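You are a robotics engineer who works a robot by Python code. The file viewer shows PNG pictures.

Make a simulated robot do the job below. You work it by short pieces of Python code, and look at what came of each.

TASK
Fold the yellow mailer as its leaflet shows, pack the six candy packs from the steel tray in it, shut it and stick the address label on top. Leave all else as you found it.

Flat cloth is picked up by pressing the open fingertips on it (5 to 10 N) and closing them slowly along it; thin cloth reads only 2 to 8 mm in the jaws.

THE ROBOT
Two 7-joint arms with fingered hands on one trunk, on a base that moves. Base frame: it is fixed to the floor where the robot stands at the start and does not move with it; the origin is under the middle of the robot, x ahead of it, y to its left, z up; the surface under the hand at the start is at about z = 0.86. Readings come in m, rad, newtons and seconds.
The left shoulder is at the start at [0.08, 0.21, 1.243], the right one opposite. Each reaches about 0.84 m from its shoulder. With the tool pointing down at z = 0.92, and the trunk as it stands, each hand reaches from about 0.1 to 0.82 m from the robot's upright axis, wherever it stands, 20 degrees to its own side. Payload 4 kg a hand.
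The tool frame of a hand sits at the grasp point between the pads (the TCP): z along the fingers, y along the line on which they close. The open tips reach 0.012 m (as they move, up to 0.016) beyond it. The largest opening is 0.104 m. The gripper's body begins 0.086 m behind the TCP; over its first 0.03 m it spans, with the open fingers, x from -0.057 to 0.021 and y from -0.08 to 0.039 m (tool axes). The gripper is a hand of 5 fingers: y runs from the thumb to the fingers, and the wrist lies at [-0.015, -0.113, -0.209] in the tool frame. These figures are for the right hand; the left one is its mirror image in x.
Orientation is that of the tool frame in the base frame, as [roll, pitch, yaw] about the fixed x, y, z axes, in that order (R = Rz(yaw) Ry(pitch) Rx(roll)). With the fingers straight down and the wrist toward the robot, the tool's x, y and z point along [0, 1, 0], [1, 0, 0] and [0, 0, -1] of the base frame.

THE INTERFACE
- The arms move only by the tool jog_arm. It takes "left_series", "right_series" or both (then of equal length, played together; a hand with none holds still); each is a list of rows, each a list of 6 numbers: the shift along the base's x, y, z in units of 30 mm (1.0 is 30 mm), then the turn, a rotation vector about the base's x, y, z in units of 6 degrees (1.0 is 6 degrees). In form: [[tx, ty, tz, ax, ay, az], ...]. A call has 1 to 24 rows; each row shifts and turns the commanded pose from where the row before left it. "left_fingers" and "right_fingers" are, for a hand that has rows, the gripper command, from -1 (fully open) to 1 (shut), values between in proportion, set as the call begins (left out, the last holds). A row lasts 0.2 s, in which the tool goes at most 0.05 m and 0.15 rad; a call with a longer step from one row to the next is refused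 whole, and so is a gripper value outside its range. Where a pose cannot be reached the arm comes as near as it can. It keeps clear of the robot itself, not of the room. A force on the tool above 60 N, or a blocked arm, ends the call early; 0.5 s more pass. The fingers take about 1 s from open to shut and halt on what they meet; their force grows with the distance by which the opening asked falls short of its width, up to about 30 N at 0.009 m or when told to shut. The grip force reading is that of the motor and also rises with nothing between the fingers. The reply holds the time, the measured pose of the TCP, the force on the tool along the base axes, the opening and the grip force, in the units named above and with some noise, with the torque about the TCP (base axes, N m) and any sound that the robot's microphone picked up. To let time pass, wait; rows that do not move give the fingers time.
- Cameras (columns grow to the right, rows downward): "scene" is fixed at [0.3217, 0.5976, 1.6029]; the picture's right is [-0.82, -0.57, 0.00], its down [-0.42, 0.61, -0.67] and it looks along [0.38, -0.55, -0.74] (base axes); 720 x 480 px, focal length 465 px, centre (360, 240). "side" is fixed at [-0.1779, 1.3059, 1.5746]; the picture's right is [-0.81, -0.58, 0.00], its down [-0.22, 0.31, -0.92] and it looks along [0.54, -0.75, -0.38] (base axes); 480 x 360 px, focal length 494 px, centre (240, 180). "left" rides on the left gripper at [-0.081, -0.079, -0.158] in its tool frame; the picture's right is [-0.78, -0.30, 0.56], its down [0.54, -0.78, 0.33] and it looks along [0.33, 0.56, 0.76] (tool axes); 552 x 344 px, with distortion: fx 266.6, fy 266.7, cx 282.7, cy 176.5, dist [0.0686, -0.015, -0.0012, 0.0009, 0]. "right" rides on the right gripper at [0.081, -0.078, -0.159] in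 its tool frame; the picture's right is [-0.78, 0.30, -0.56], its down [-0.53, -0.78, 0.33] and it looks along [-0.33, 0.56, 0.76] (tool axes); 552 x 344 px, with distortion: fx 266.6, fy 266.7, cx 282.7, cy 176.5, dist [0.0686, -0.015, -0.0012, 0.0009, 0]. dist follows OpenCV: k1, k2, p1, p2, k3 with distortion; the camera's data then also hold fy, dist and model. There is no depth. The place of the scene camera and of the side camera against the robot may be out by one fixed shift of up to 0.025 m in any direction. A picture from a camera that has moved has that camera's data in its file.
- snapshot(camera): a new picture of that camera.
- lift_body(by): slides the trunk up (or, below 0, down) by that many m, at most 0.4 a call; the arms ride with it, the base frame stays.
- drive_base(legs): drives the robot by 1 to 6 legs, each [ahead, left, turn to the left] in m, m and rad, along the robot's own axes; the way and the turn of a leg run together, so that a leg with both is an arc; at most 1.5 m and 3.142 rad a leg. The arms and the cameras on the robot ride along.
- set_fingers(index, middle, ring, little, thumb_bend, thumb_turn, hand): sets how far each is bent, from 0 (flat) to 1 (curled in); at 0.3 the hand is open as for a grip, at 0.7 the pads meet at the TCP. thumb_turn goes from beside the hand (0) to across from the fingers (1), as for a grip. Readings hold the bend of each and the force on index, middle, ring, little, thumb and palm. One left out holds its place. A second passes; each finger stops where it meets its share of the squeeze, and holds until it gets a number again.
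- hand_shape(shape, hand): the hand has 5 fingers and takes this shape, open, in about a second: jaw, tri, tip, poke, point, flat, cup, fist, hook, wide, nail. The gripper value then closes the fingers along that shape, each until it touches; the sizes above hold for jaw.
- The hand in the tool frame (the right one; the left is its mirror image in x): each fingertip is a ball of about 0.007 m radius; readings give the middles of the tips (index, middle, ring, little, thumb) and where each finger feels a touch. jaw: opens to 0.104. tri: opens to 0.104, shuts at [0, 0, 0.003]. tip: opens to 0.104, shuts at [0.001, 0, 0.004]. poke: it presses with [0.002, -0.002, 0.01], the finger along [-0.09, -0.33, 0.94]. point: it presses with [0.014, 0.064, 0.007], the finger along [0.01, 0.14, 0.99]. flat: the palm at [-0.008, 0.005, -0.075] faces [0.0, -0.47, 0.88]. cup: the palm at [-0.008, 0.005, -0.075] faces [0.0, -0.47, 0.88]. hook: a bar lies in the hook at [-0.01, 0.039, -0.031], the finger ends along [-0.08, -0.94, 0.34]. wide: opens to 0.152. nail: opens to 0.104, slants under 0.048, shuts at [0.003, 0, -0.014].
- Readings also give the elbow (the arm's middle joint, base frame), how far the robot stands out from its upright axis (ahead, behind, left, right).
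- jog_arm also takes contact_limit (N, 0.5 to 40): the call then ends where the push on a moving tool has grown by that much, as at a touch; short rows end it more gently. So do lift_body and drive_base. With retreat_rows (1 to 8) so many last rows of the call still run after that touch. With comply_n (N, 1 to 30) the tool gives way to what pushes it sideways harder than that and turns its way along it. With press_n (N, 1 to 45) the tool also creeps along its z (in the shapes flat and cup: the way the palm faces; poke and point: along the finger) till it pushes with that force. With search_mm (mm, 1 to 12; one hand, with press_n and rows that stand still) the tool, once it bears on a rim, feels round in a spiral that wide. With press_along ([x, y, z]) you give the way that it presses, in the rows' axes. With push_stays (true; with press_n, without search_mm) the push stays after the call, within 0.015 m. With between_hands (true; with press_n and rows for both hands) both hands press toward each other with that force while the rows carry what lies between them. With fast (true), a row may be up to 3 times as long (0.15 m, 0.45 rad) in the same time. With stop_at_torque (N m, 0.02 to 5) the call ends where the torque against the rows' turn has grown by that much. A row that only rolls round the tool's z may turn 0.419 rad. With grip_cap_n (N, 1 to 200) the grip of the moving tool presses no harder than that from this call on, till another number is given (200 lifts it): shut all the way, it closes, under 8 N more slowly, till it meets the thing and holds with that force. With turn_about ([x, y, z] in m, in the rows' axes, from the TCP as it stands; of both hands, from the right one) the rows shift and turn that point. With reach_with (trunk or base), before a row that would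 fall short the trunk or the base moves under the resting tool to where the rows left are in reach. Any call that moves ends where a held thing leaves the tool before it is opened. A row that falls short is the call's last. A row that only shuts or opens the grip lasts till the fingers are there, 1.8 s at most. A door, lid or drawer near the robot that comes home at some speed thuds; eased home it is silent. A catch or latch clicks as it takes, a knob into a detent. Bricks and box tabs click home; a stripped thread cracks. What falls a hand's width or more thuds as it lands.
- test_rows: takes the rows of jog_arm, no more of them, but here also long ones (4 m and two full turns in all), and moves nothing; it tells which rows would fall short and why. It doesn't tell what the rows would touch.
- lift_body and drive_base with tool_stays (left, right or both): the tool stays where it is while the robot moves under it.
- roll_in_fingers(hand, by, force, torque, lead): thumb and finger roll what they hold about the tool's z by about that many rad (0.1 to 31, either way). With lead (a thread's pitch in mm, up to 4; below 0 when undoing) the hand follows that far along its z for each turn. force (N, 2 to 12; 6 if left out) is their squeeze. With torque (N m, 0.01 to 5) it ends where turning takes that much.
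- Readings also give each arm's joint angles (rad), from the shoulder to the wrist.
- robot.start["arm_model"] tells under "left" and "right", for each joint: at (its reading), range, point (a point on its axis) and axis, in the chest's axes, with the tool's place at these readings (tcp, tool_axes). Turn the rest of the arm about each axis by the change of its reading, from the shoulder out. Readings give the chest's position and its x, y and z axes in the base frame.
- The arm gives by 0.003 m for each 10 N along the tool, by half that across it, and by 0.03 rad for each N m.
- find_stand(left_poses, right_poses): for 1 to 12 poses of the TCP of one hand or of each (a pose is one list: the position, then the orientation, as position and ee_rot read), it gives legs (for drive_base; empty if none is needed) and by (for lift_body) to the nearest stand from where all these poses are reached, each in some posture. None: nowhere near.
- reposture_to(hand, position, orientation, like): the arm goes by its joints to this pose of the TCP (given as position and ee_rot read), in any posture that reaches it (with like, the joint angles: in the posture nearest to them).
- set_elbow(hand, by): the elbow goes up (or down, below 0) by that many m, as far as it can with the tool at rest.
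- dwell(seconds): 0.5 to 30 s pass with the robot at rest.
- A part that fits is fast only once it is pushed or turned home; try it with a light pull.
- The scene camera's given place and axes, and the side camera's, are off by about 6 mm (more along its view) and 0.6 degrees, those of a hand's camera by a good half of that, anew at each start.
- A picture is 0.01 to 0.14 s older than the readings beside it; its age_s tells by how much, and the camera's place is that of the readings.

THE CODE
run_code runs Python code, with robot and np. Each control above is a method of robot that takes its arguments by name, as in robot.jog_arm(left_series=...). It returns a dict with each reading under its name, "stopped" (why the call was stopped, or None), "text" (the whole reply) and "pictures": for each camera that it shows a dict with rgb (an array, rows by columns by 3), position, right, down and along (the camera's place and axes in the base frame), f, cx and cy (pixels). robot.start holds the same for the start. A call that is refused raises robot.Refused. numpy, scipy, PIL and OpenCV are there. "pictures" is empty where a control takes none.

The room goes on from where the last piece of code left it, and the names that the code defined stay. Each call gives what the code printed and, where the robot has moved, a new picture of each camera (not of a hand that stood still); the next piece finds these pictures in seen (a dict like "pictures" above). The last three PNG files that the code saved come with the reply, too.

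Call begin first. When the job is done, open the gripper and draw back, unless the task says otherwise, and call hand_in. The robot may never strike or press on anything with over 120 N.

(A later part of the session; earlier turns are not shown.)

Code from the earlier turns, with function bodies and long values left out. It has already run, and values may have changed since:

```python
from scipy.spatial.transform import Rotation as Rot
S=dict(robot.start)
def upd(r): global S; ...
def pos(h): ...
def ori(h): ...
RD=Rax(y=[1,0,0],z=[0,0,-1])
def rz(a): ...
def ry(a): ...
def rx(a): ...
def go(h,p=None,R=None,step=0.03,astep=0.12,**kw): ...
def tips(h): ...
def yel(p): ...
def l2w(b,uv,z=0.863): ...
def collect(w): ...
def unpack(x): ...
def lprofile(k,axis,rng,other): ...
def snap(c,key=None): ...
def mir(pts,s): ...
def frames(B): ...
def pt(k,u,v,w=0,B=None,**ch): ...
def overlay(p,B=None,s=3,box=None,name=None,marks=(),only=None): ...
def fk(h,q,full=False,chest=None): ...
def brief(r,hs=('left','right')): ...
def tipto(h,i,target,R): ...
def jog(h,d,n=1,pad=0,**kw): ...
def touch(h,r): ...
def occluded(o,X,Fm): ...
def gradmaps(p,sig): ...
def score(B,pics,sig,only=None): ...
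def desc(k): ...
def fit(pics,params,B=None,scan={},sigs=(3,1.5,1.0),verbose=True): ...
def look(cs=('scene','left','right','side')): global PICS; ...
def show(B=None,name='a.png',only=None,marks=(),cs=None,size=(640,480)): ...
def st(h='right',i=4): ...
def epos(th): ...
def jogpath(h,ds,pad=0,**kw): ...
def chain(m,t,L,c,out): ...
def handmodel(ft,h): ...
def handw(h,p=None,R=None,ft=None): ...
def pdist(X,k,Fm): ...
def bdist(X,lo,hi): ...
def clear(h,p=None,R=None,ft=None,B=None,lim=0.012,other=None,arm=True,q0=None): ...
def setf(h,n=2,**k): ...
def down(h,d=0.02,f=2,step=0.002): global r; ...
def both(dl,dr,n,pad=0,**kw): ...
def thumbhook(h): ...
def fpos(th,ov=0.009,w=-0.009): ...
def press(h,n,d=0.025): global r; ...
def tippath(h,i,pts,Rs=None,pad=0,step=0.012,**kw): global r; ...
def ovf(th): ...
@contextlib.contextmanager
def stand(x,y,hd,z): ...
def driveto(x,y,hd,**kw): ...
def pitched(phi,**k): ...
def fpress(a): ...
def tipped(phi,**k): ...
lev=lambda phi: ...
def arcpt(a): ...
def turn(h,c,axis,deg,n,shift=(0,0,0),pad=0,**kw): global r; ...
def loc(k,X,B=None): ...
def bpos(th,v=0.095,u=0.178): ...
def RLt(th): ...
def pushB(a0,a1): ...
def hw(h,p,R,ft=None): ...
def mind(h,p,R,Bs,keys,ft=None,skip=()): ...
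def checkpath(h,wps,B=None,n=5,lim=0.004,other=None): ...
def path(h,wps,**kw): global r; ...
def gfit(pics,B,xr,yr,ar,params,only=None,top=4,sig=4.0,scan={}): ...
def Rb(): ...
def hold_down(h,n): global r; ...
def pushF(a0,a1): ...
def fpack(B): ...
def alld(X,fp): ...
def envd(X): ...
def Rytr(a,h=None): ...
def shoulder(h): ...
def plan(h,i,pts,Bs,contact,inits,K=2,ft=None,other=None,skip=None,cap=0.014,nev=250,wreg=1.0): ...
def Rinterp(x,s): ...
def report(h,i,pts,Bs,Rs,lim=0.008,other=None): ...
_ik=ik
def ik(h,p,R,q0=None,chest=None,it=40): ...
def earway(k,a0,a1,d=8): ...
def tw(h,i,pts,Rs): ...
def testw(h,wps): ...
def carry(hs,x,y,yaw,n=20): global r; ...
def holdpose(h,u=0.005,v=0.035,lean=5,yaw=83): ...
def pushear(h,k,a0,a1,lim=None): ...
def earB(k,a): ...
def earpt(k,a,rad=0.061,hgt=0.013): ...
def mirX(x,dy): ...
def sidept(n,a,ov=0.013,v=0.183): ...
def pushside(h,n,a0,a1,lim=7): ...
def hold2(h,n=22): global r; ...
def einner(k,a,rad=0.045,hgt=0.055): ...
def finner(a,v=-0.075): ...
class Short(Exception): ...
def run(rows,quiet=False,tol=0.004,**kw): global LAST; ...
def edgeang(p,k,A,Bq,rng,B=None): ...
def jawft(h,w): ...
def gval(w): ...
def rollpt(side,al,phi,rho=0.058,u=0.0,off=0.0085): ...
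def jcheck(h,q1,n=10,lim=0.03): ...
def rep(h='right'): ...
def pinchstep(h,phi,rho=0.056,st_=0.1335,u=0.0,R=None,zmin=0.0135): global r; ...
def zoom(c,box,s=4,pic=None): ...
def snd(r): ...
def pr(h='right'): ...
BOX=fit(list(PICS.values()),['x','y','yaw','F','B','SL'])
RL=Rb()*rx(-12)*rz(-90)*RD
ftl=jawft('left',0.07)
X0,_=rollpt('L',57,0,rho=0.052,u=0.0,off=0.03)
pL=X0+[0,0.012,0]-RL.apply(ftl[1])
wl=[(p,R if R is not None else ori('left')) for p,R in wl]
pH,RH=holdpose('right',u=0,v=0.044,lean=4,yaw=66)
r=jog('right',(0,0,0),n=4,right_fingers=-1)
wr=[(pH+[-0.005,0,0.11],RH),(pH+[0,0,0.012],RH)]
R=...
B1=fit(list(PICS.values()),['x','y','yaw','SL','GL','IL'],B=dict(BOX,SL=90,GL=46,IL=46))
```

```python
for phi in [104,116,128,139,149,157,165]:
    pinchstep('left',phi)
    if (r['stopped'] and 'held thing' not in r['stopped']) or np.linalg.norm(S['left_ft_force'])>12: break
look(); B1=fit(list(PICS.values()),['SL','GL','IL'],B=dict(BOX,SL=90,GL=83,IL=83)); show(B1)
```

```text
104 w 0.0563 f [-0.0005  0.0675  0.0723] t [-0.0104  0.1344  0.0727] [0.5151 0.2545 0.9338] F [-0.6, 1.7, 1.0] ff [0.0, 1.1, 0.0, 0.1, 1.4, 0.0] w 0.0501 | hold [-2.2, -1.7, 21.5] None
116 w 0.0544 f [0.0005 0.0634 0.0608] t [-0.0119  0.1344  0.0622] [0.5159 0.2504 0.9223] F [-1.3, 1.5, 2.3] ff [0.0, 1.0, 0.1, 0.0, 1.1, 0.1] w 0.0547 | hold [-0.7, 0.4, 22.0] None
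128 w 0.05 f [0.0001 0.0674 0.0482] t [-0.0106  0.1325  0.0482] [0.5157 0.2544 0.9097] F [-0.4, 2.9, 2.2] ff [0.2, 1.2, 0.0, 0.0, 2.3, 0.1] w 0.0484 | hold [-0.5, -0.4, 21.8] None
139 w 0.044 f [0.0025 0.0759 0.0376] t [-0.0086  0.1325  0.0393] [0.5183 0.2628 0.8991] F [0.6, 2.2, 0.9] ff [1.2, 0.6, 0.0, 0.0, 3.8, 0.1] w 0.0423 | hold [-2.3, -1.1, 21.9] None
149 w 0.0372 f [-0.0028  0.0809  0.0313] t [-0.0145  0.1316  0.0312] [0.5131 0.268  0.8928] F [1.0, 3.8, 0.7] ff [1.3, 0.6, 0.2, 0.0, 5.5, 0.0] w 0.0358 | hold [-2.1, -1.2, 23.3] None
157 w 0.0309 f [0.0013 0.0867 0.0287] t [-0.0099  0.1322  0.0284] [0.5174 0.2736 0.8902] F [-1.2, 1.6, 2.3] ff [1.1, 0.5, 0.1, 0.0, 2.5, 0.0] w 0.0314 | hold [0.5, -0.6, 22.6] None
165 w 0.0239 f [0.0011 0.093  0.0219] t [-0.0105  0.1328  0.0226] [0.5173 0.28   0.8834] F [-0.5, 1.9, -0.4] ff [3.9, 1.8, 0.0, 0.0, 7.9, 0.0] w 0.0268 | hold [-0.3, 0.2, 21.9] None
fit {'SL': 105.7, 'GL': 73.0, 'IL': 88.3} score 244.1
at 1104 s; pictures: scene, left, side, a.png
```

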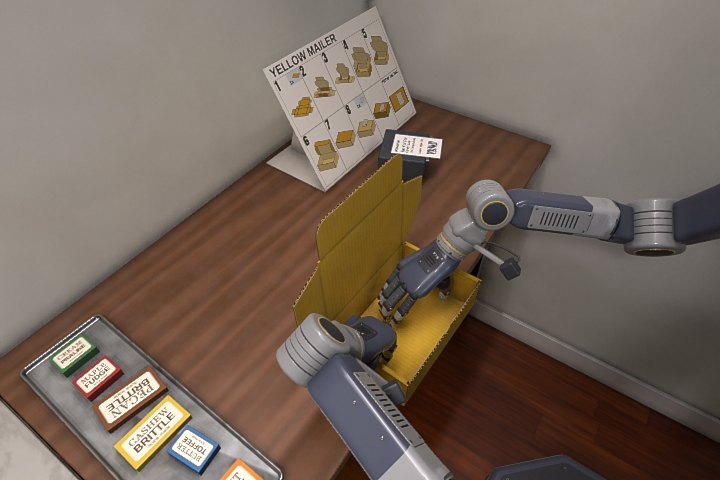

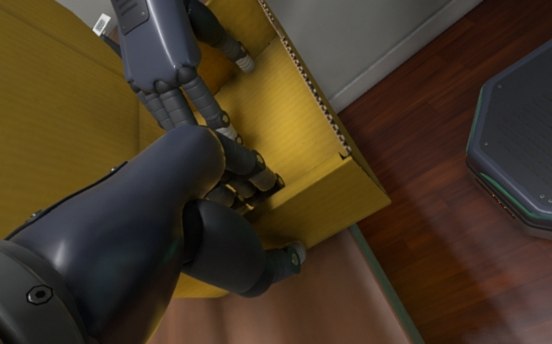

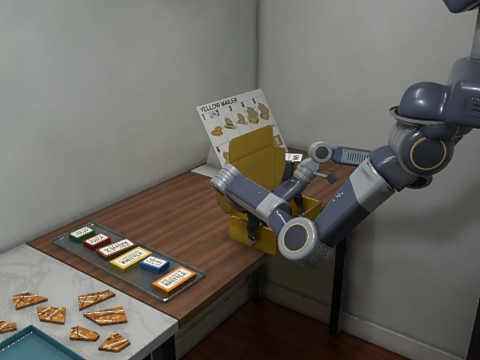

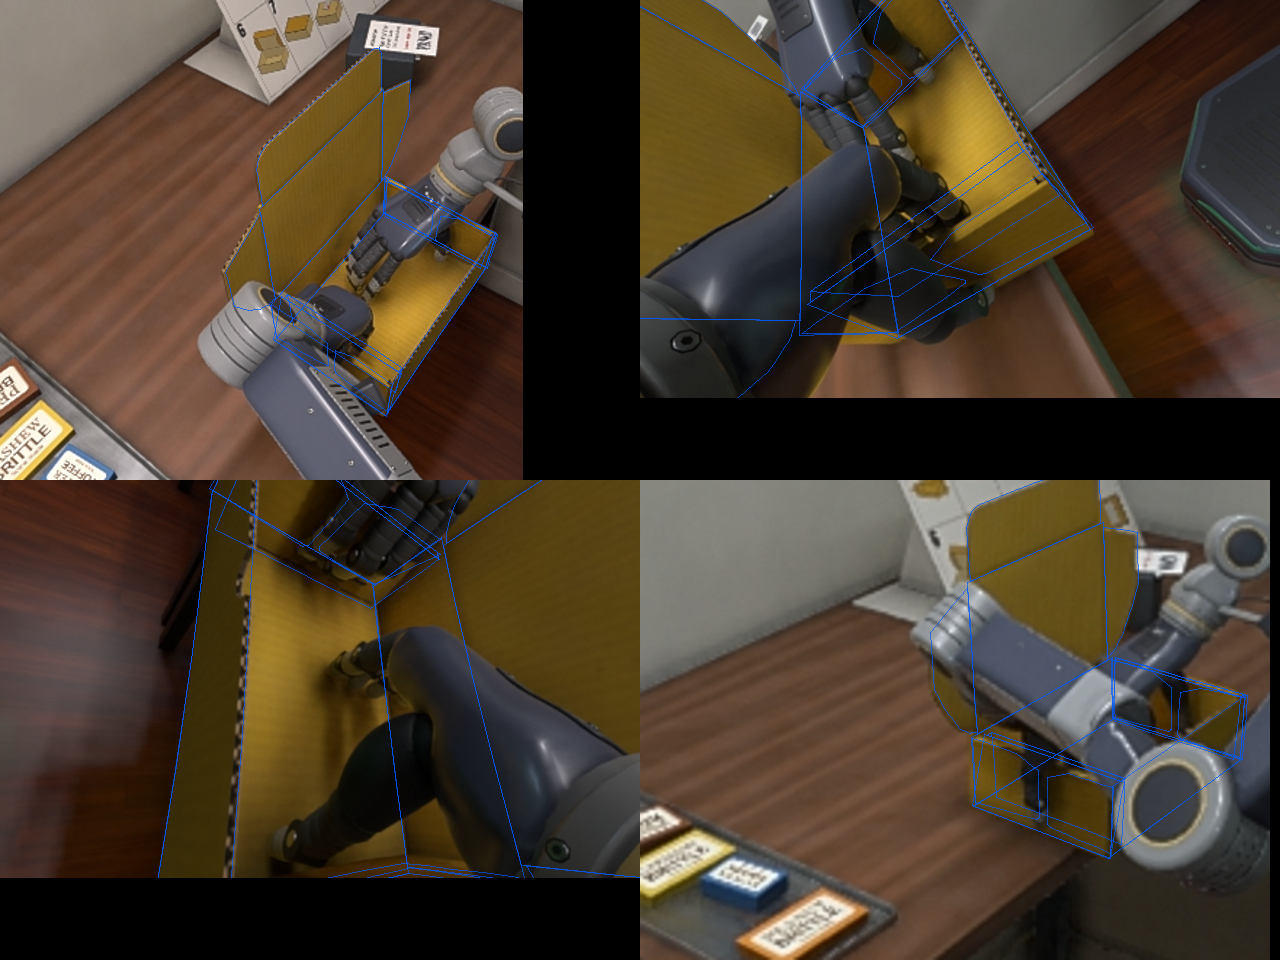

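```python
r=jog('left',(0,0.0025,0.0),n=2,pad=3,left_fingers=gval(0.012),grip_cap_n=20); pr('left')
r=jog('left',(0,0.002,0.001),n=2,pad=3,left_fingers=1,grip_cap_n=30); pr('left')
for i in range(4):
    if S['left_gripper_width']<0.0125: break
    fy=S['left_ft_force'][1]
    r=jog('left',(0,0.002 if fy>-5 else 0,0.001),n=2,pad=4); pr('left')
print(loc('base',pos('left')))
```

```text
f [0.0009 0.0973 0.0218] t [-0.0096  0.1327  0.0218] [0.5172 0.2843 0.8833] F [-1.0, 0.7, 1.0] ff [9.0, 4.4, 1.8, 0.0, 16.2, 0.0] w 0.0228 | hold [-1.9, -1.0, 21.9] None
f [0.0016 0.1095 0.0216] t [-0.0105  0.1288  0.0223] [0.5182 0.2964 0.8831] F [1.5, 5.0, 0.2] ff [12.9, 5.0, 1.0, 0.1, 23.6, 0.0] w 0.0096 | hold [-0.7, -2.8, 22.8] None
[-0.0096  0.12    0.0236]
at 1109 s; pictures: scene, left, side
```

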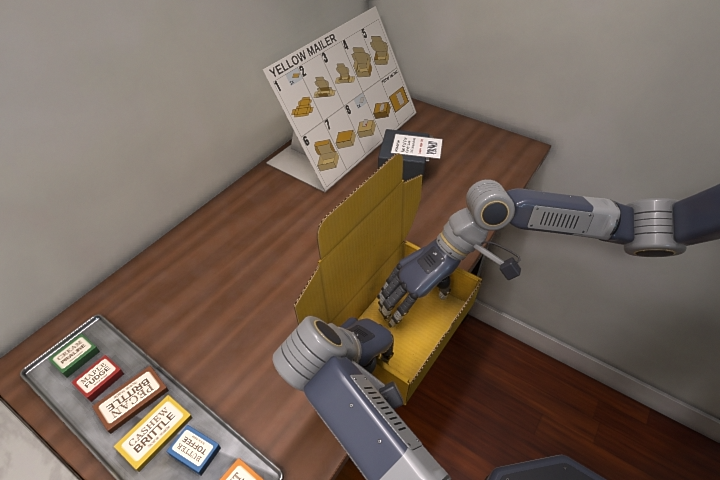

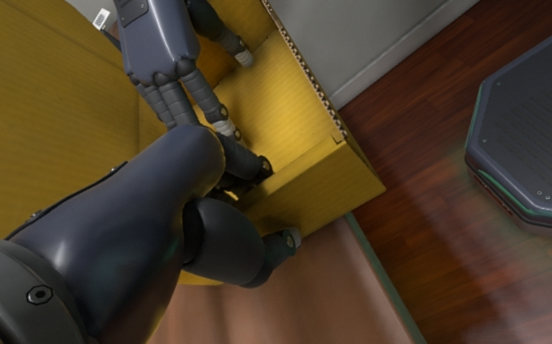

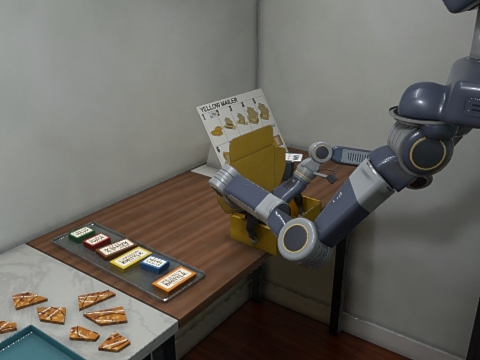

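```python
r=jog('left',(0,0.001,0),n=1,pad=2); pr('left')
r=jog('left',(0,0,0),n=5,left_fingers=gval(0.02)); pr('left')
r=jog('left',(0,0,0),n=5,left_fingers=gval(0.045)); pr('left')
go('left',pos('left')+[0,0,0.09],step=0.02)
look(); BOX.update(SL=90,GL=90,IL=90,eFL=90,eBL=90); B1=fit(list(PICS.values()),['x','y','yaw','F','B','lid','WL','WR']); show(B1)
```

```text
f [-0.      0.1101  0.0228] t [-0.0101  0.1278  0.0236] [0.5166 0.2971 0.8843] F [-0.7, 4.6, 0.6] ff [10.9, 7.0, 2.0, 0.0, 23.5, 0.1] w 0.0094 | hold [-0.1, -2.0, 21.9] None
f [-1.000e-04  1.041e-01  1.950e-02] t [-0.0108  0.1382  0.0208] [0.5164 0.2911 0.881 ] F [-0.2, -1.0, -0.2] ff [0.1, 0.0, 0.1, 0.1, 0.0, 0.1] w 0.0206 | hold [0.8, -0.2, 21.5] None
  SOUND: heard: click, click
f [0.001  0.0918 0.0195] t [-0.0102  0.151   0.0213] [0.5172 0.2788 0.881 ] F [-0.6, -0.5, 0.1] ff [0.1, 0.0, 0.1, 0.0, 0.0, 0.1] w 0.045 | hold [1.4, 1.0, 21.5] None
t 1118.2 stopped: None
  left [0.508, 0.3067, 0.9777] [-179.7, 0.0, -1.6] F [0.3, 0.0, -0.5] w 0.045 ff [0.0, 0.1, 0.0, 0.0, 0.1, 0.0] elb [0.26, 0.52, 1.08]
   >> right_touch: [-, [-0.007, 0.0615, 0.0116], -, -, [0.0054, -0.0658, 0.0072]]
fit {'x': 0.514, 'y': 0.1864, 'yaw': -1.4, 'F': 89.1, 'B': 87.1, 'lid': -0.8, 'WL': 6.2, 'WR': 0.8} score 285.7
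at 1119 s; pictures: scene, left, side, a.png
```

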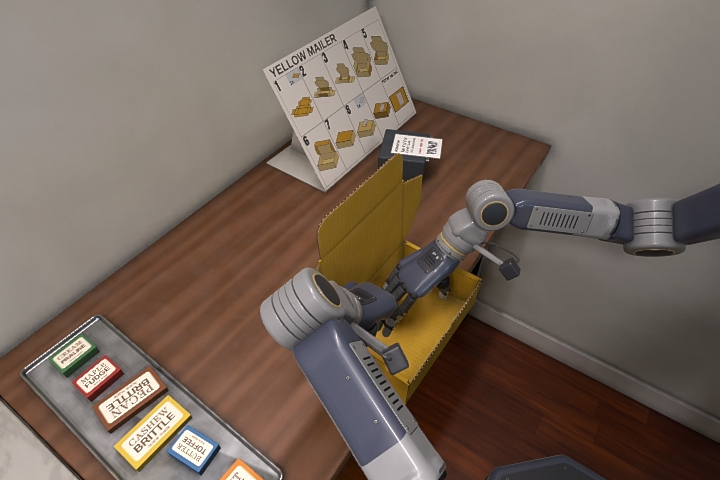

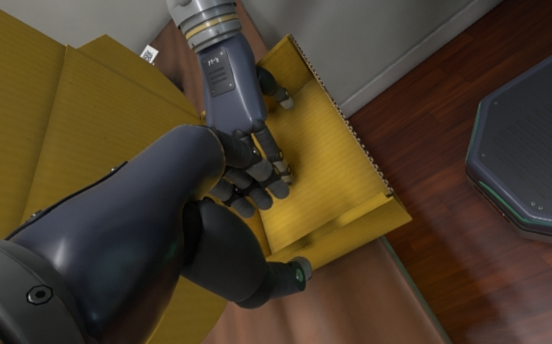

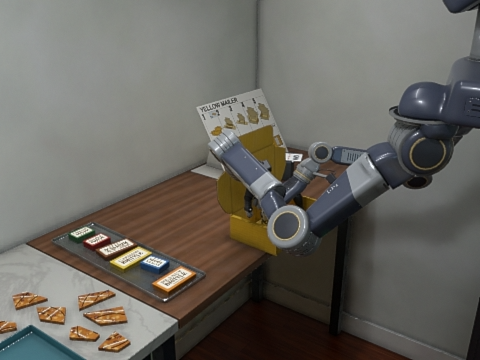

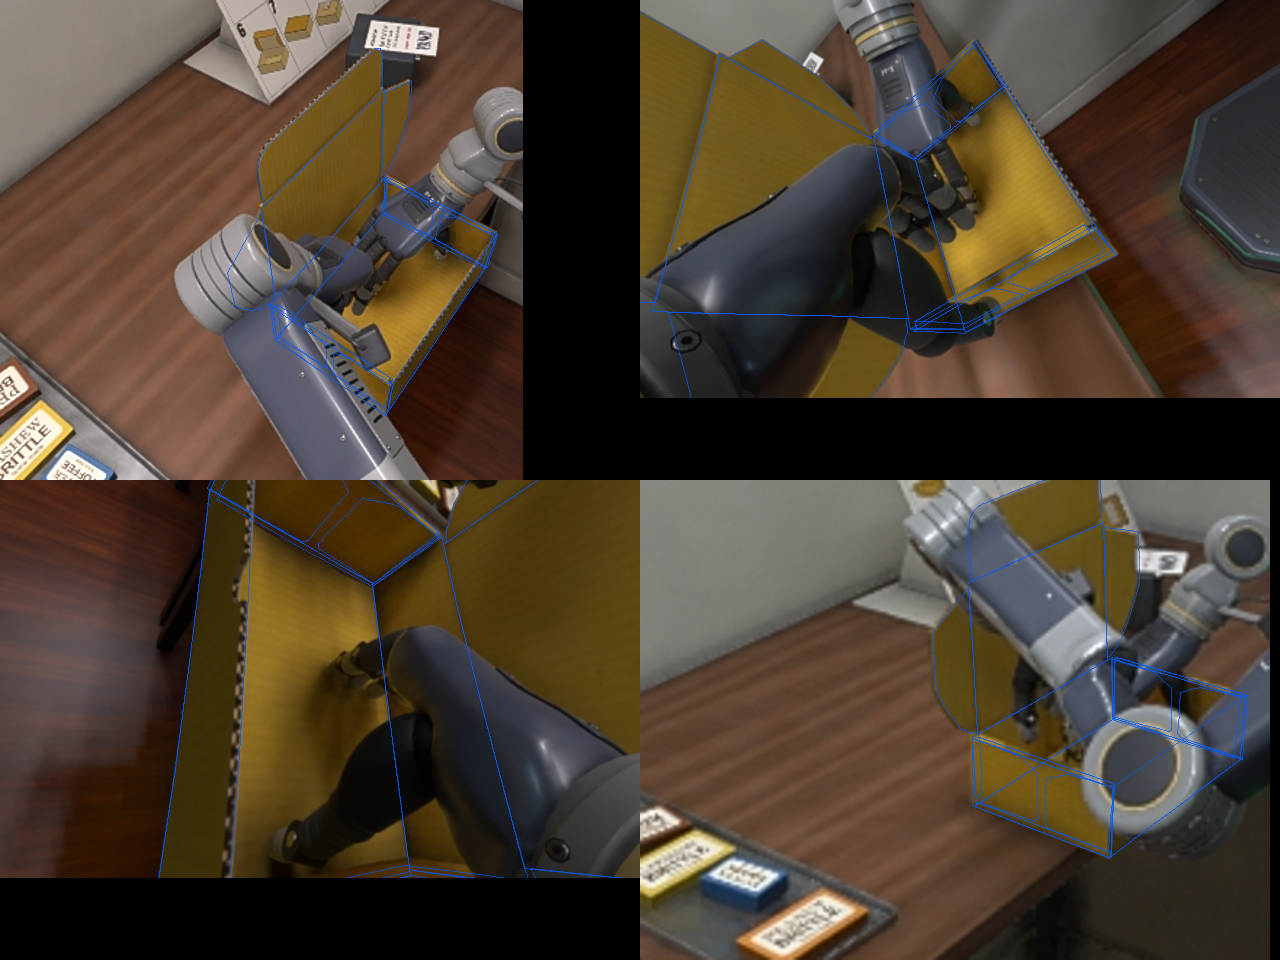

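```python
BOX.update({k:B1[k] for k in('x','y','yaw','F','B','lid','WL','WR')})
R=Rb()*rz(-90)*RD
c=pt('base',-0.0105,0.1205,0.035); c[1]+=0.0005
go('left',c,R,step=0.015,quiet=True)
r=jog('left',(0,0,0),n=7,left_fingers=1,grip_cap_n=15); pr('left')
r=jog('right',(0,0,0.024),n=6,pad=1); brief(r)
carry(['left','right'],0.585,0.187,0.0,n=16)
look(); B1=fit(list(PICS.values()),['x','y','yaw','F','B','lid','WL','WR']); show(B1)
```

```text
f [0.0008 0.1108 0.0306] t [-0.0095  0.1312  0.0319] [0.5175 0.2972 0.8921] F [-0.3, -0.3, -1.2] ff [6.8, 2.4, 2.1, 2.2, 13.4, 0.1] w 0.0072 | hold [-0.8, -2.2, 21.5] None
t 1128.3 stopped: None
  left [0.5066, 0.3052, 0.8962] [179.8, -0.2, -1.3] F [-0.1, -0.1, 0.1] w 0.0071 ff [7.6, 2.3, 2.3, 1.0, 13.4, 0.0] elb [0.24, 0.51, 1.06]
  right [0.5111, 0.1415, 0.8854] [178.4, 4.0, 154.6] F [0.2, 0.2, 0.0] w 0.1003 ff [0.0, 0.1, 0.0, 0.0, 0.0, 0.0] elb [0.22, -0.14, 1.02]
   >> left_touch: [[-0.0043, 0.0044, 0.0039], [0.0103, 0.003, 0.0028], [0.027, 0.0027, -0.0002], [0.0427, 0.0022, -0.013], [-0.0001, -0.0056, 0.0021]]
t 1132.1 stopped: None
  left [0.5757, 0.3065, 0.8969] [179.8, 0.1, -0.2] F [-1.3, 0.4, 1.3] w 0.0075 ff [8.0, 2.4, 2.9, 0.2, 13.4, 0.0] elb [0.3, 0.49, 1.1]
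  right [0.583, 0.1402, 0.886] [178.6, 3.8, 156.1] F [-0.2, 0.9, 0.2] w 0.1003 ff [0.0, 0.0, 0.1, 0.0, 0.0, 0.0] elb [0.28, -0.12, 1.06]
   >> left_touch: [[-0.0052, 0.0047, 0.003], [0.0107, 0.0036, 0.0036], [0.0274, 0.0018, -0.0001], -, [-0.0015, -0.0058, 0.0024]]
fit {'x': 0.5939, 'y': 0.188, 'yaw': 3.9, 'F': 88.1, 'B': 88.1, 'lid': -1.5, 'WL': -0.1, 'WR': 4.9} score 224.1
at 1132 s; pictures: scene, right, left, side, a.png
```

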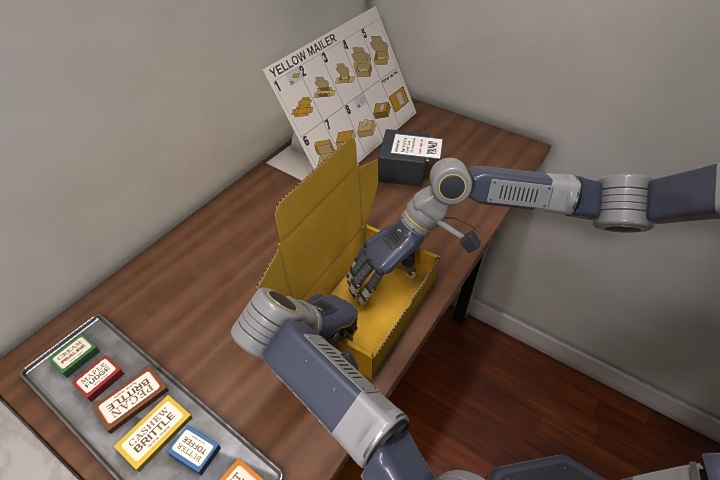

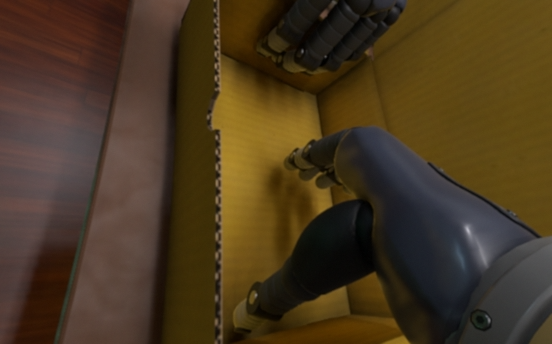

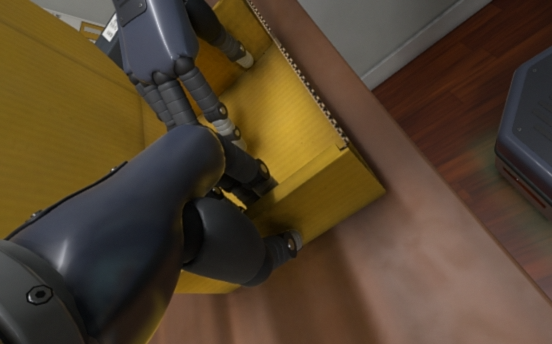

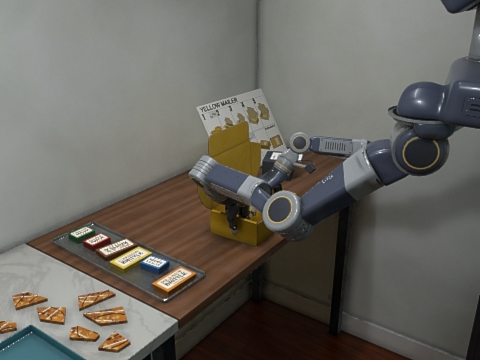

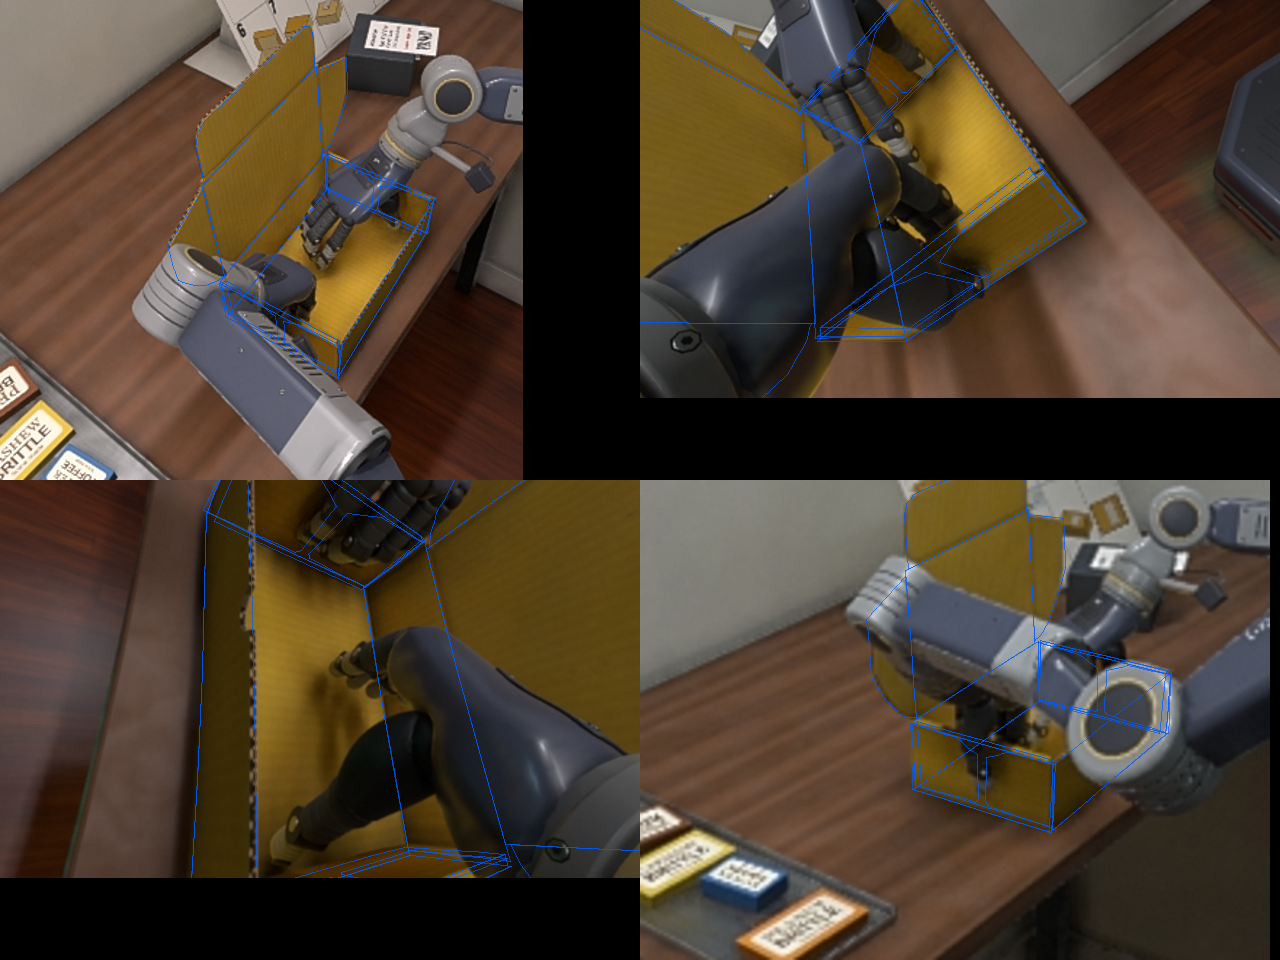

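```python
BOX.update({k:B1[k] for k in('x','y','yaw')})
carry(['left'],0.587,0.187,0.0,n=6)
r=jog('left',(0,0,0),n=5,left_fingers=gval(0.04))
go('left',pos('left')+[0,0,0.085],step=0.02,quiet=True)
go('left',pos('left')+[-0.08,0.04,0.04],step=0.02)
look(); B1=fit(list(PICS.values()),['x','y','yaw','F','B','lid','WL','WR','T']); show(B1)
```

```text
t 1133.4 stopped: None
  left [0.5789, 0.307, 0.8961] [180.0, -0.1, -3.7] F [-0.1, 1.1, 2.1] w 0.0071 ff [8.4, 1.9, 1.4, 0.1, 12.8, 0.0] elb [0.3, 0.49, 1.1]
   >> left_touch: [[-0.0056, 0.0048, 0.0032], [0.0095, 0.0024, 0.0027], [0.0273, 0.0009, -0.0005], -, [-0.0005, -0.0059, 0.0022]]
t 1139.2 stopped: None
  left [0.4941, 0.3476, 1.0215] [179.9, -0.2, -3.7] F [0.0, -0.3, -1.4] w 0.0416 ff [0.0, 0.0, 0.1, 0.1, 0.1, 0.0] elb [0.26, 0.55, 1.1]
fit {'x': 0.5943, 'y': 0.1899, 'yaw': 2.6, 'F': 88.7, 'B': 86.4, 'lid': 1.4, 'WL': 3.6, 'WR': 3.2, 'T': -2.3} score 227.1
at 1139 s; pictures: scene, left, side, a.png
```

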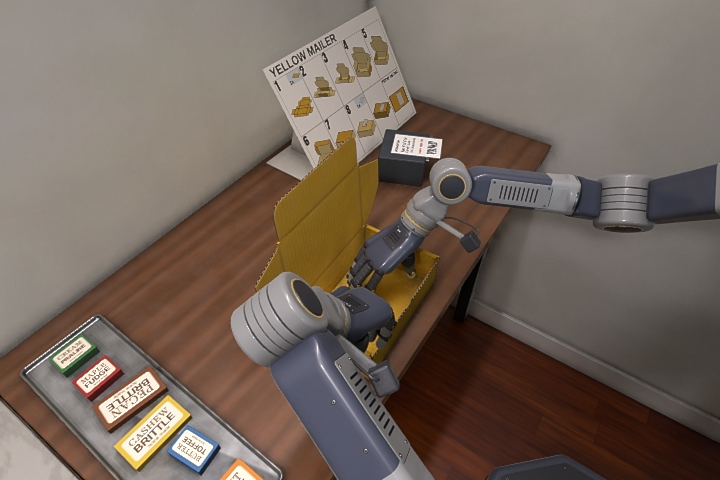

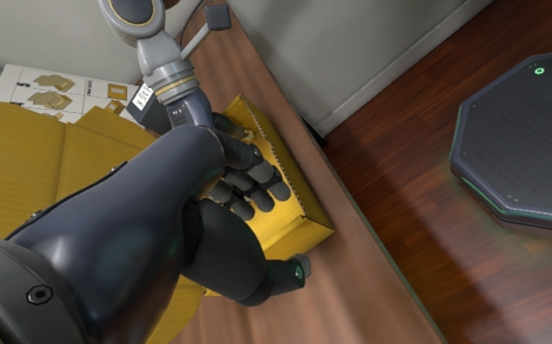

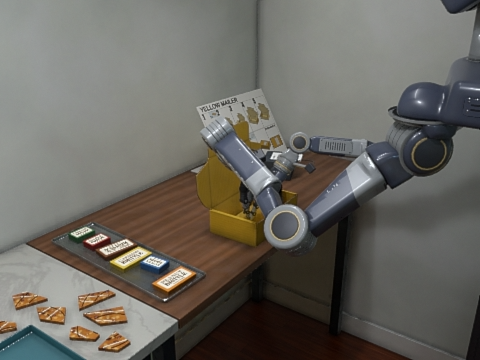

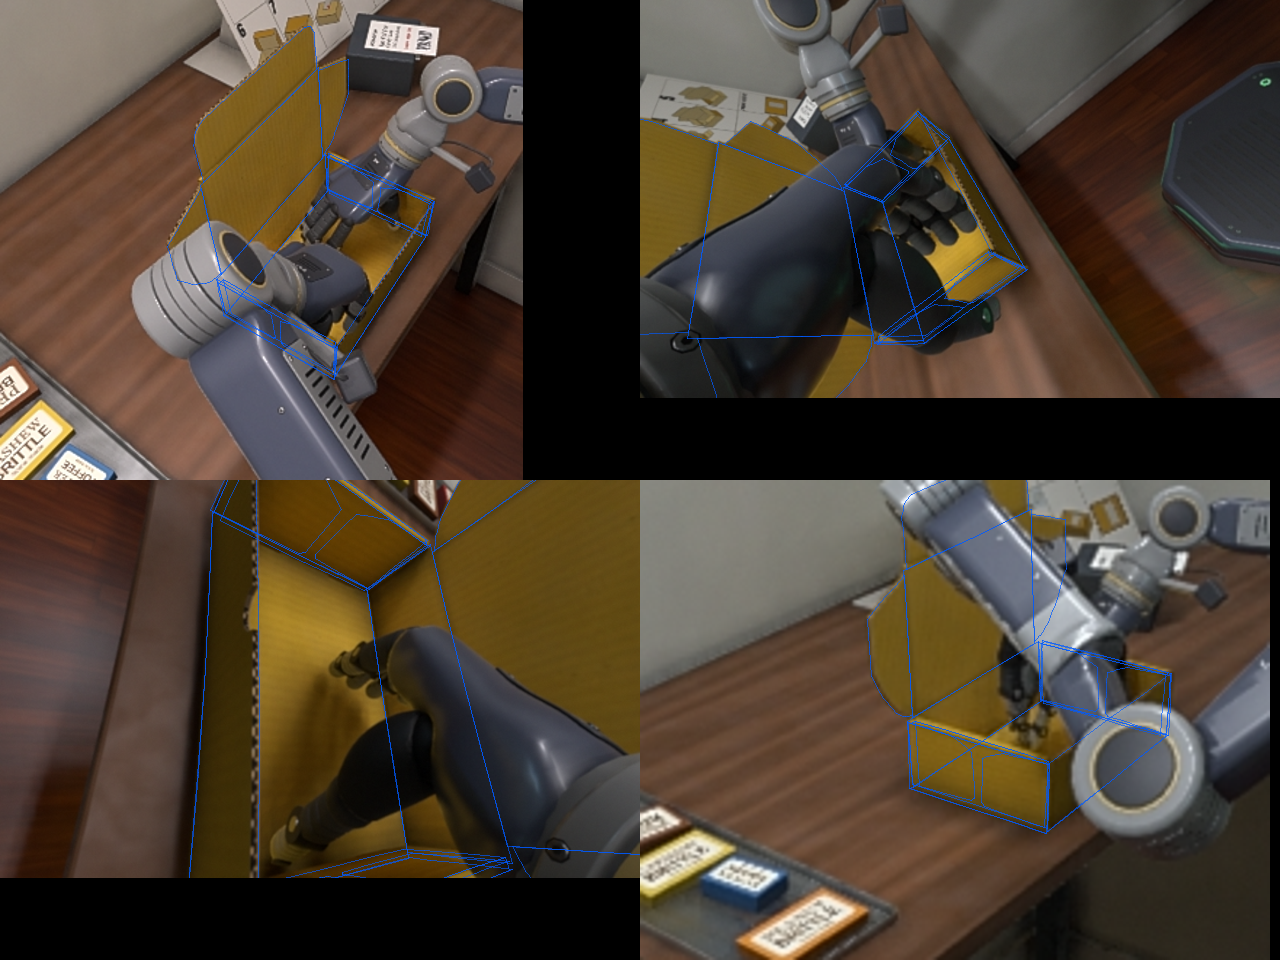

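```python
go('left',[0.42,0.36,1.08],Rb()*ry(-40)*RD,step=0.02)
look(); 
for cs in (['scene'],['side'],['left'],['right'],['scene','side','left']):
    print(cs,end=' '); B1=fit([PICS[c] for c in cs],['x','y','yaw','F','B','lid','WL','WR','T'] if len(cs)>1 else ['x','y','yaw'],B=dict(B1,B=87,lid=-0.8,T=0,WL=6,WR=0))
show(B1)
```

```text
t 1143.1 stopped: None
  left [0.4221, 0.3585, 1.0804] [140.1, -0.2, 89.8] F [-0.3, 0.0, -0.5] w 0.0416 ff [0.0, 0.0, 0.0, 0.1, 0.0, 0.1] elb [-0.0, 0.18, 1.07]
['scene'] fit {'x': 0.5943, 'y': 0.1877, 'yaw': 2.3} score 109.2
['side'] fit {'x': 0.5995, 'y': 0.179, 'yaw': 2.0} score 53.3
['left'] fit {'x': 0.5969, 'y': 0.1877, 'yaw': 3.2} score 107.3
['right'] fit {'x': 0.5949, 'y': 0.1957, 'yaw': 1.9} score 70.4
['scene', 'side', 'left'] fit {'x': 0.5963, 'y': 0.1873, 'yaw': 3.1, 'F': 88.6, 'B': 86.5, 'lid': 0.2, 'WL': 5.4, 'WR': 5.8, 'T': 2.7} score 269.2
at 1143 s; pictures: scene, left, side, a.png
```

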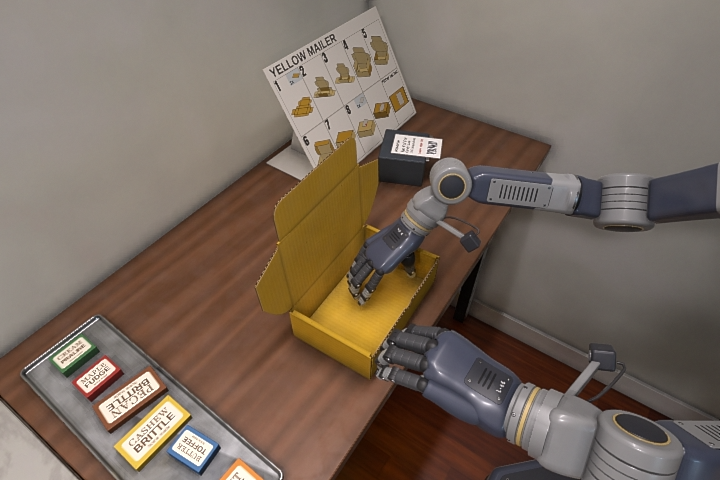

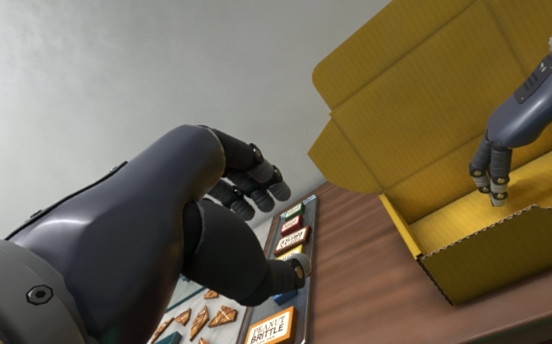

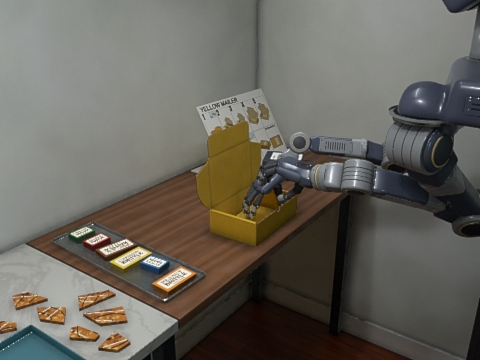

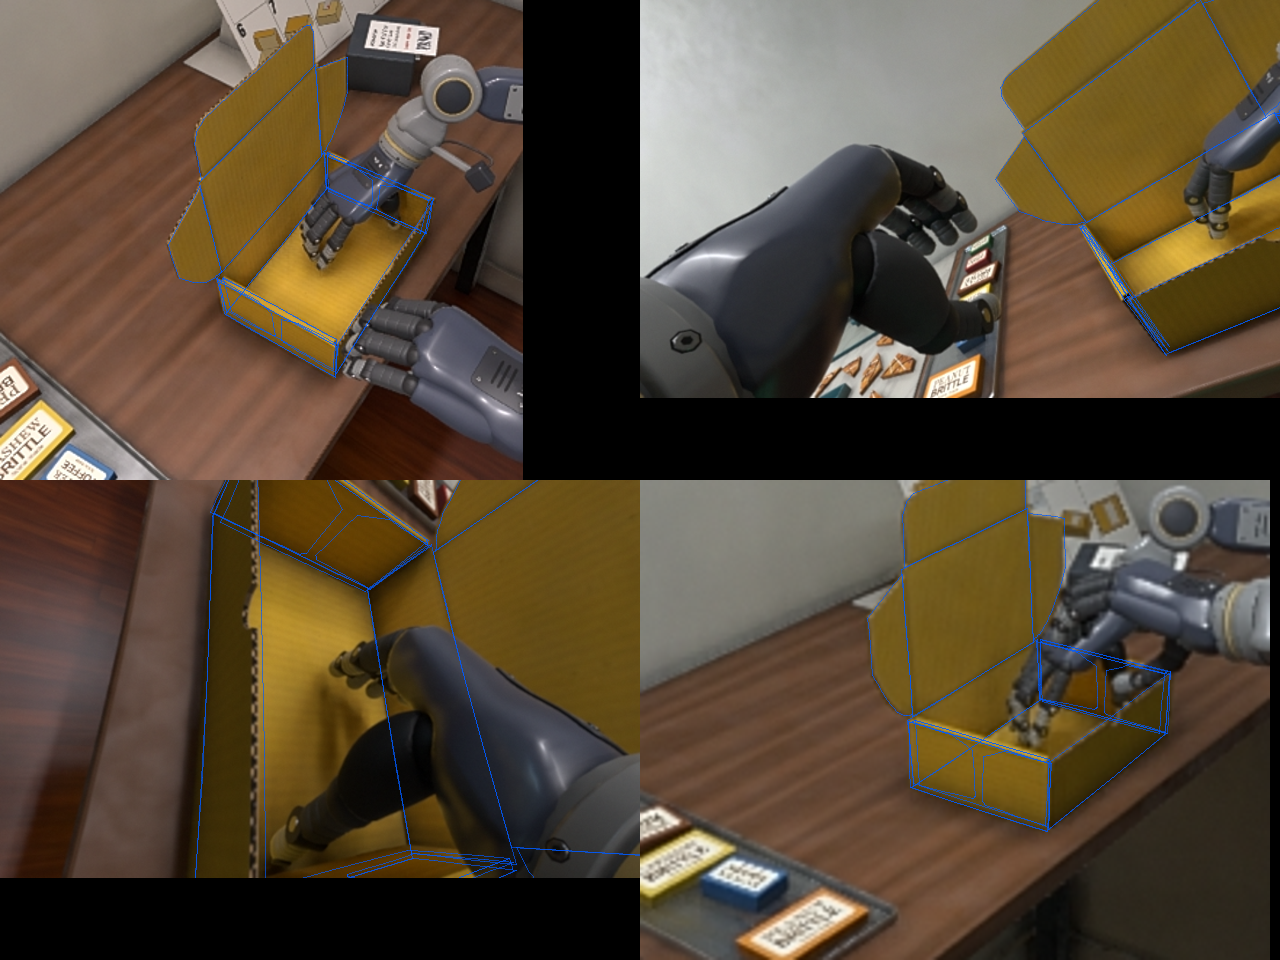

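```python
BOX.update(x=0.5948,y=0.1880,yaw=2.4,F=88.5,B=87,lid=-0.6,T=0,WL=5.5,WR=1.0)
print(S['left_joint angles'],S['right_joint angles'],S['chest position'])
pH,RH=holdpose('right',u=-0.003,v=0.040,lean=4,yaw=78)
print(clear('right',pH+[0,0,0.002],RH,ft=jawft('right',0.104),lim=0.015),clear.q.round(2))
def flappose(phi,pitch,v=0.055,rho=0.025,lid=None,skew=0):
    B_=dict(BOX,T=phi) if lid is None else dict(BOX,T=phi,lid=lid)
    X=pt('T',0.304+rho,v,0,B=B_); R=Rb()*ry(-pitch)*rx(-skew)*RD
    return X-R.apply([0,0,0.003]),R,B_
for phi,pitch in [(0,10),(0,25),(20,50),(40,70),(60,80),(80,80),(100,80)]:
    p,R,B_=flappose(phi,pitch)
    print(phi,pitch,p.round(3),clear('left',p,R,ft=jawft('left',0.003),B=B_,other=(pH,RH),lim=0.012,q0=[0,0.4,-0.15,1.6,0.3,-1.2,-0.3]),clear.q.round(2))
```

```text
[1.255, -0.773, -0.894, 2.477, 0.38, -0.89, -0.96] [0.302, 0.833, -0.953, 1.07, 1.049, -1.068, -0.78] [0.0007, 0.1715, 1.2712]
base/tD:3 table/tD:6 IR/tD:9 eFR/tD:12 [ 0.19  0.94 -0.92  0.8   1.27 -1.13 -1.16]
0 10 [0.685 0.247 1.115] T/lD:-1 [-0.18  1.05 -0.15  1.18 -0.13 -1.44  0.32]
0 25 [0.685 0.247 1.114] T/lM:-6 [-0.2   0.84 -0.15  1.39 -0.26 -1.21  0.36]
20 50 [0.675 0.246 1.113] T/lM:-9 [-0.32  0.52 -0.03  1.54 -0.66 -0.67  0.59]
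40 70 [0.667 0.246 1.108] T/lM:-9 [-0.66  0.39  0.42  1.44 -2.03 -0.28  1.8 ]
60 80 [0.661 0.246 1.101] T/lD:-4 other-20:cam/cam:2 [-1.14  0.7   1.41  1.31 -0.84  0.58  0.16]
80 80 [0.657 0.246 1.093] T/iD:0 other-20:cam/cam:1 [-1.16  0.69  1.43  1.3  -0.82  0.6   0.15]
100 80 [0.657 0.246 1.084] T/mD:-1 other-20:cam/cam:2 [-1.15  0.67  1.41  1.28 -0.77  0.61  0.12]
at 1143 s; pictures: none, as the robot has not moved
```

```python
checkpath('right',[(pH+[0,0,0.012],RH)],lim=0.005)
go('right',pH+[0,0,0.012],RH,step=0.01,astep=0.06)
p1=np.array([0.56,0.31,1.17]); R1=Rb()*ry(-25)*RD
q1,e,_=_ik('left',p1,R1,[-0.1,0.8,-0.15,1.6,-0.2,-1.4,0.3],None,60); print(q1.round(2),e)
jcheck('left',q1,lim=0.04)
```

```text
t 1144.5 stopped: None
  right [0.5909, 0.1471, 0.8863] [178.8, 4.0, 170.1] F [0.2, 0.5, -0.3] w 0.1003 ff [0.0, 0.1, 0.0, 0.0, 0.0, 0.0] elb [0.3, -0.1, 1.08]
[-0.08  0.73 -0.16  1.96 -0.17 -1.64  0.2 ] 3.0554449258632242e-06
0.0 [0.42  0.358 1.082] elb [-0.01  0.18  1.06] 
0.1 [0.416 0.345 1.045] elb [-0.02  0.22  1.04] 
0.2 [0.414 0.344 1.016] elb [-0.02  0.26  1.01] 
0.3 [0.419 0.352 0.997] elb [-0.    0.31  0.99] 
0.4 [0.431 0.364 0.991] elb [0.02 0.35 0.98] 
0.5 [0.451 0.373 0.997] elb [0.05 0.38 0.97] 
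0.6 [0.475 0.378 1.015] elb [0.09 0.4  0.97] 
0.7 [0.502 0.374 1.043] elb [0.14 0.41 0.98] 
0.8 [0.527 0.361 1.08 ] elb [0.18 0.41 0.99] 
0.9 [0.547 0.339 1.123] elb [0.23 0.39 1.01] 
1.0 [0.56 0.31 1.17] elb [0.26 0.37 1.03]
at 1145 s; pictures: scene, right, side
```

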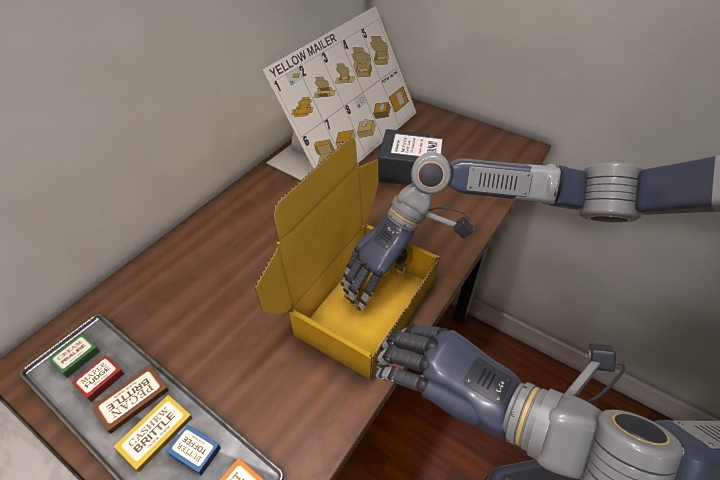

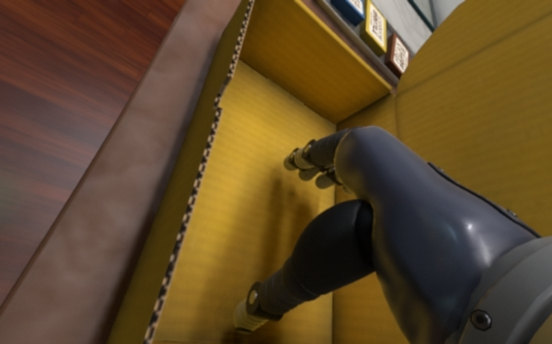

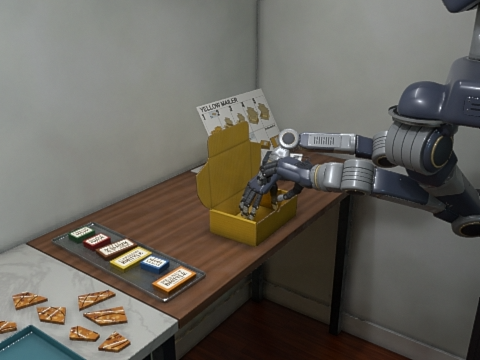

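```python
hold2('right',24)
r=upd(robot.reposture_to(hand='left',position=p1.tolist(),orientation=R1.as_euler('xyz').tolist(),like=q1.tolist())); brief(r); print(S['left_joint angles'])
wps=[]
p,R,_=flappose(0,15,v=0.058); wps+=[(p+[-0.03,0,0.075],R),(p+[-0.005,0,0.06],R),(p,R)]
for phi,pitch in [(0,30),(20,50),(40,66),(60,70),(80,70),(100,70)]:
    p,R,B_=flappose(phi,pitch,v=0.058); wps.append((p,R))
    print(phi,pitch,clear('left',p,R,ft=jawft('left',0.003),B=B_,lim=0.012),clear.q.round(2))
testw('left',wps)
checkpath('left',wps[:3],lim=0.008)
```

```text
t 1151.5 stopped: None
  right [0.5943, 0.1495, 0.8706] [177.0, 4.6, 170.1] F [-4.0, -4.5, 23.3] w 0.1004 ff [0.0, 17.5, 0.0, 0.0, 6.0, 0.1] elb [0.3, -0.1, 1.08]
   >> right_touch: [-, [-0.0082, 0.0629, 0.0108], -, -, [-0.0003, -0.0648, 0.0035]]
  stays [-2.7, -4.0, 24.1] [0.0, 18.4, 0.0, 0.0, 5.8, 0.0]
Traceback (most recent call last):
  File "code121", line 2, in <module>
    r=upd(robot.reposture_to(hand='left',position=p1.tolist(),orientation=R1.as_euler('xyz').tolist(),like=q1.tolist())); brief(r); print(S['left_joint angles'])
          ~~~~~~~~~~~~~~~~~~^^^^^^^^^^^^^^^^^^^^^^^^^^^^^^^^^^^^^^^^^^^^^^^^^^^^^^^^^^^^^^^^^^^^^^^^^^^^^^^^^^^^^^^^^^^
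Refused: it found no way there; nothing moved
at 1153 s; pictures: scene, right, side
```

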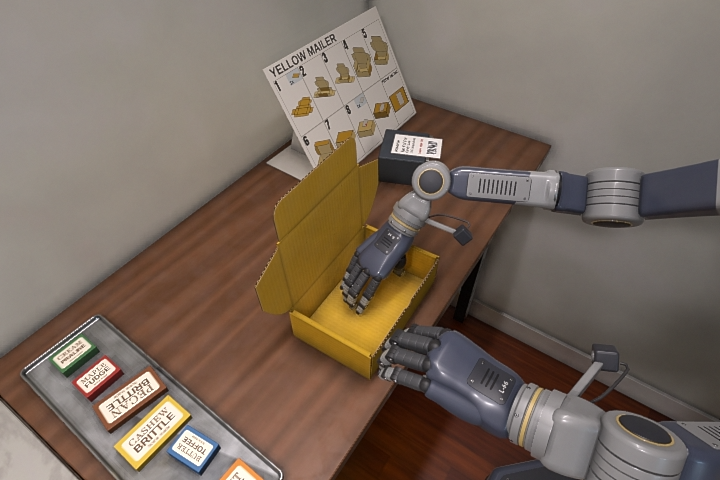

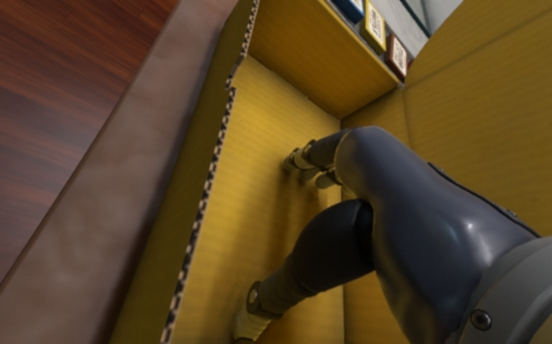

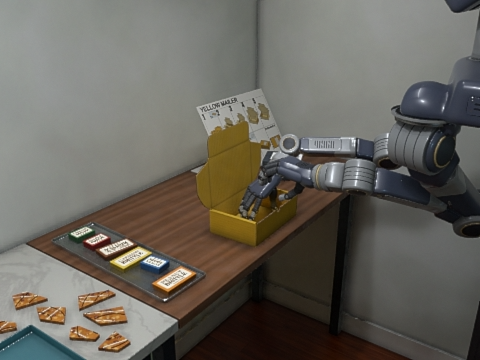

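```python
def jrepost(h,q1,ss=(0.6,1.0)):
    global r
    q0=np.array(S[h+'_joint angles'])
    for s in ss:
        q=q0+(np.array(q1)-q0)*s; P_,R_,_,_=fk(h,q,True,None)
        r=upd(robot.reposture_to(hand=h,position=P_.tolist(),orientation=Rot.from_matrix(R_).as_euler('xyz').tolist(),like=q.tolist())); print(s,np.round(S[h+'_joint angles'],2),pos(h),r['stopped'])
jrepost('left',q1,(0.6,1.0))
brief(r)
wps=[]
p,R,_=flappose(0,15,v=0.058); wps+=[(p+[-0.03,0,0.075],R),(p+[-0.005,0,0.06],R),(p,R)]
for phi,pitch in [(0,30),(20,50),(40,66),(60,70),(80,70),(100,70)]:
    p,R,B_=flappose(phi,pitch,v=0.058); wps.append((p,R))
    print(phi,pitch,clear('left',p,R,ft=jawft('left',0.003),B=B_,lim=0.012),clear.q.round(2))
testw('left',wps)
checkpath('left',wps[:3],lim=0.008)
look(); B1=fit([PICS['scene'],PICS['left']],['x','y','yaw','B','lid']); show(B1)
```

```text
Traceback (most recent call last):
  File "code122", line 7, in <module>
    jrepost('left',q1,(0.6,1.0))
    ~~~~~~~^^^^^^^^^^^^^^^^^^^^^
  File "code122", line 6, in jrepost
    r=upd(robot.reposture_to(hand=h,position=P_.tolist(),orientation=Rot.from_matrix(R_).as_euler('xyz').tolist(),like=q.tolist())); print(s,np.round(S[h+'_joint angles'],2),pos(h),r['stopped'])
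          ~~~~~~~~~~~~~~~~~~^^^^^^^^^^^^^^^^^^^^^^^^^^^^^^^^^^^^^^^^^^^^^^^^^^^^^^^^^^^^^^^^^^^^^^^^^^^^^^^^^^^^^^^^^^^^^^^^^^^^^^
Refused: it found no way there; nothing moved
at 1153 s; pictures: scene, side
```

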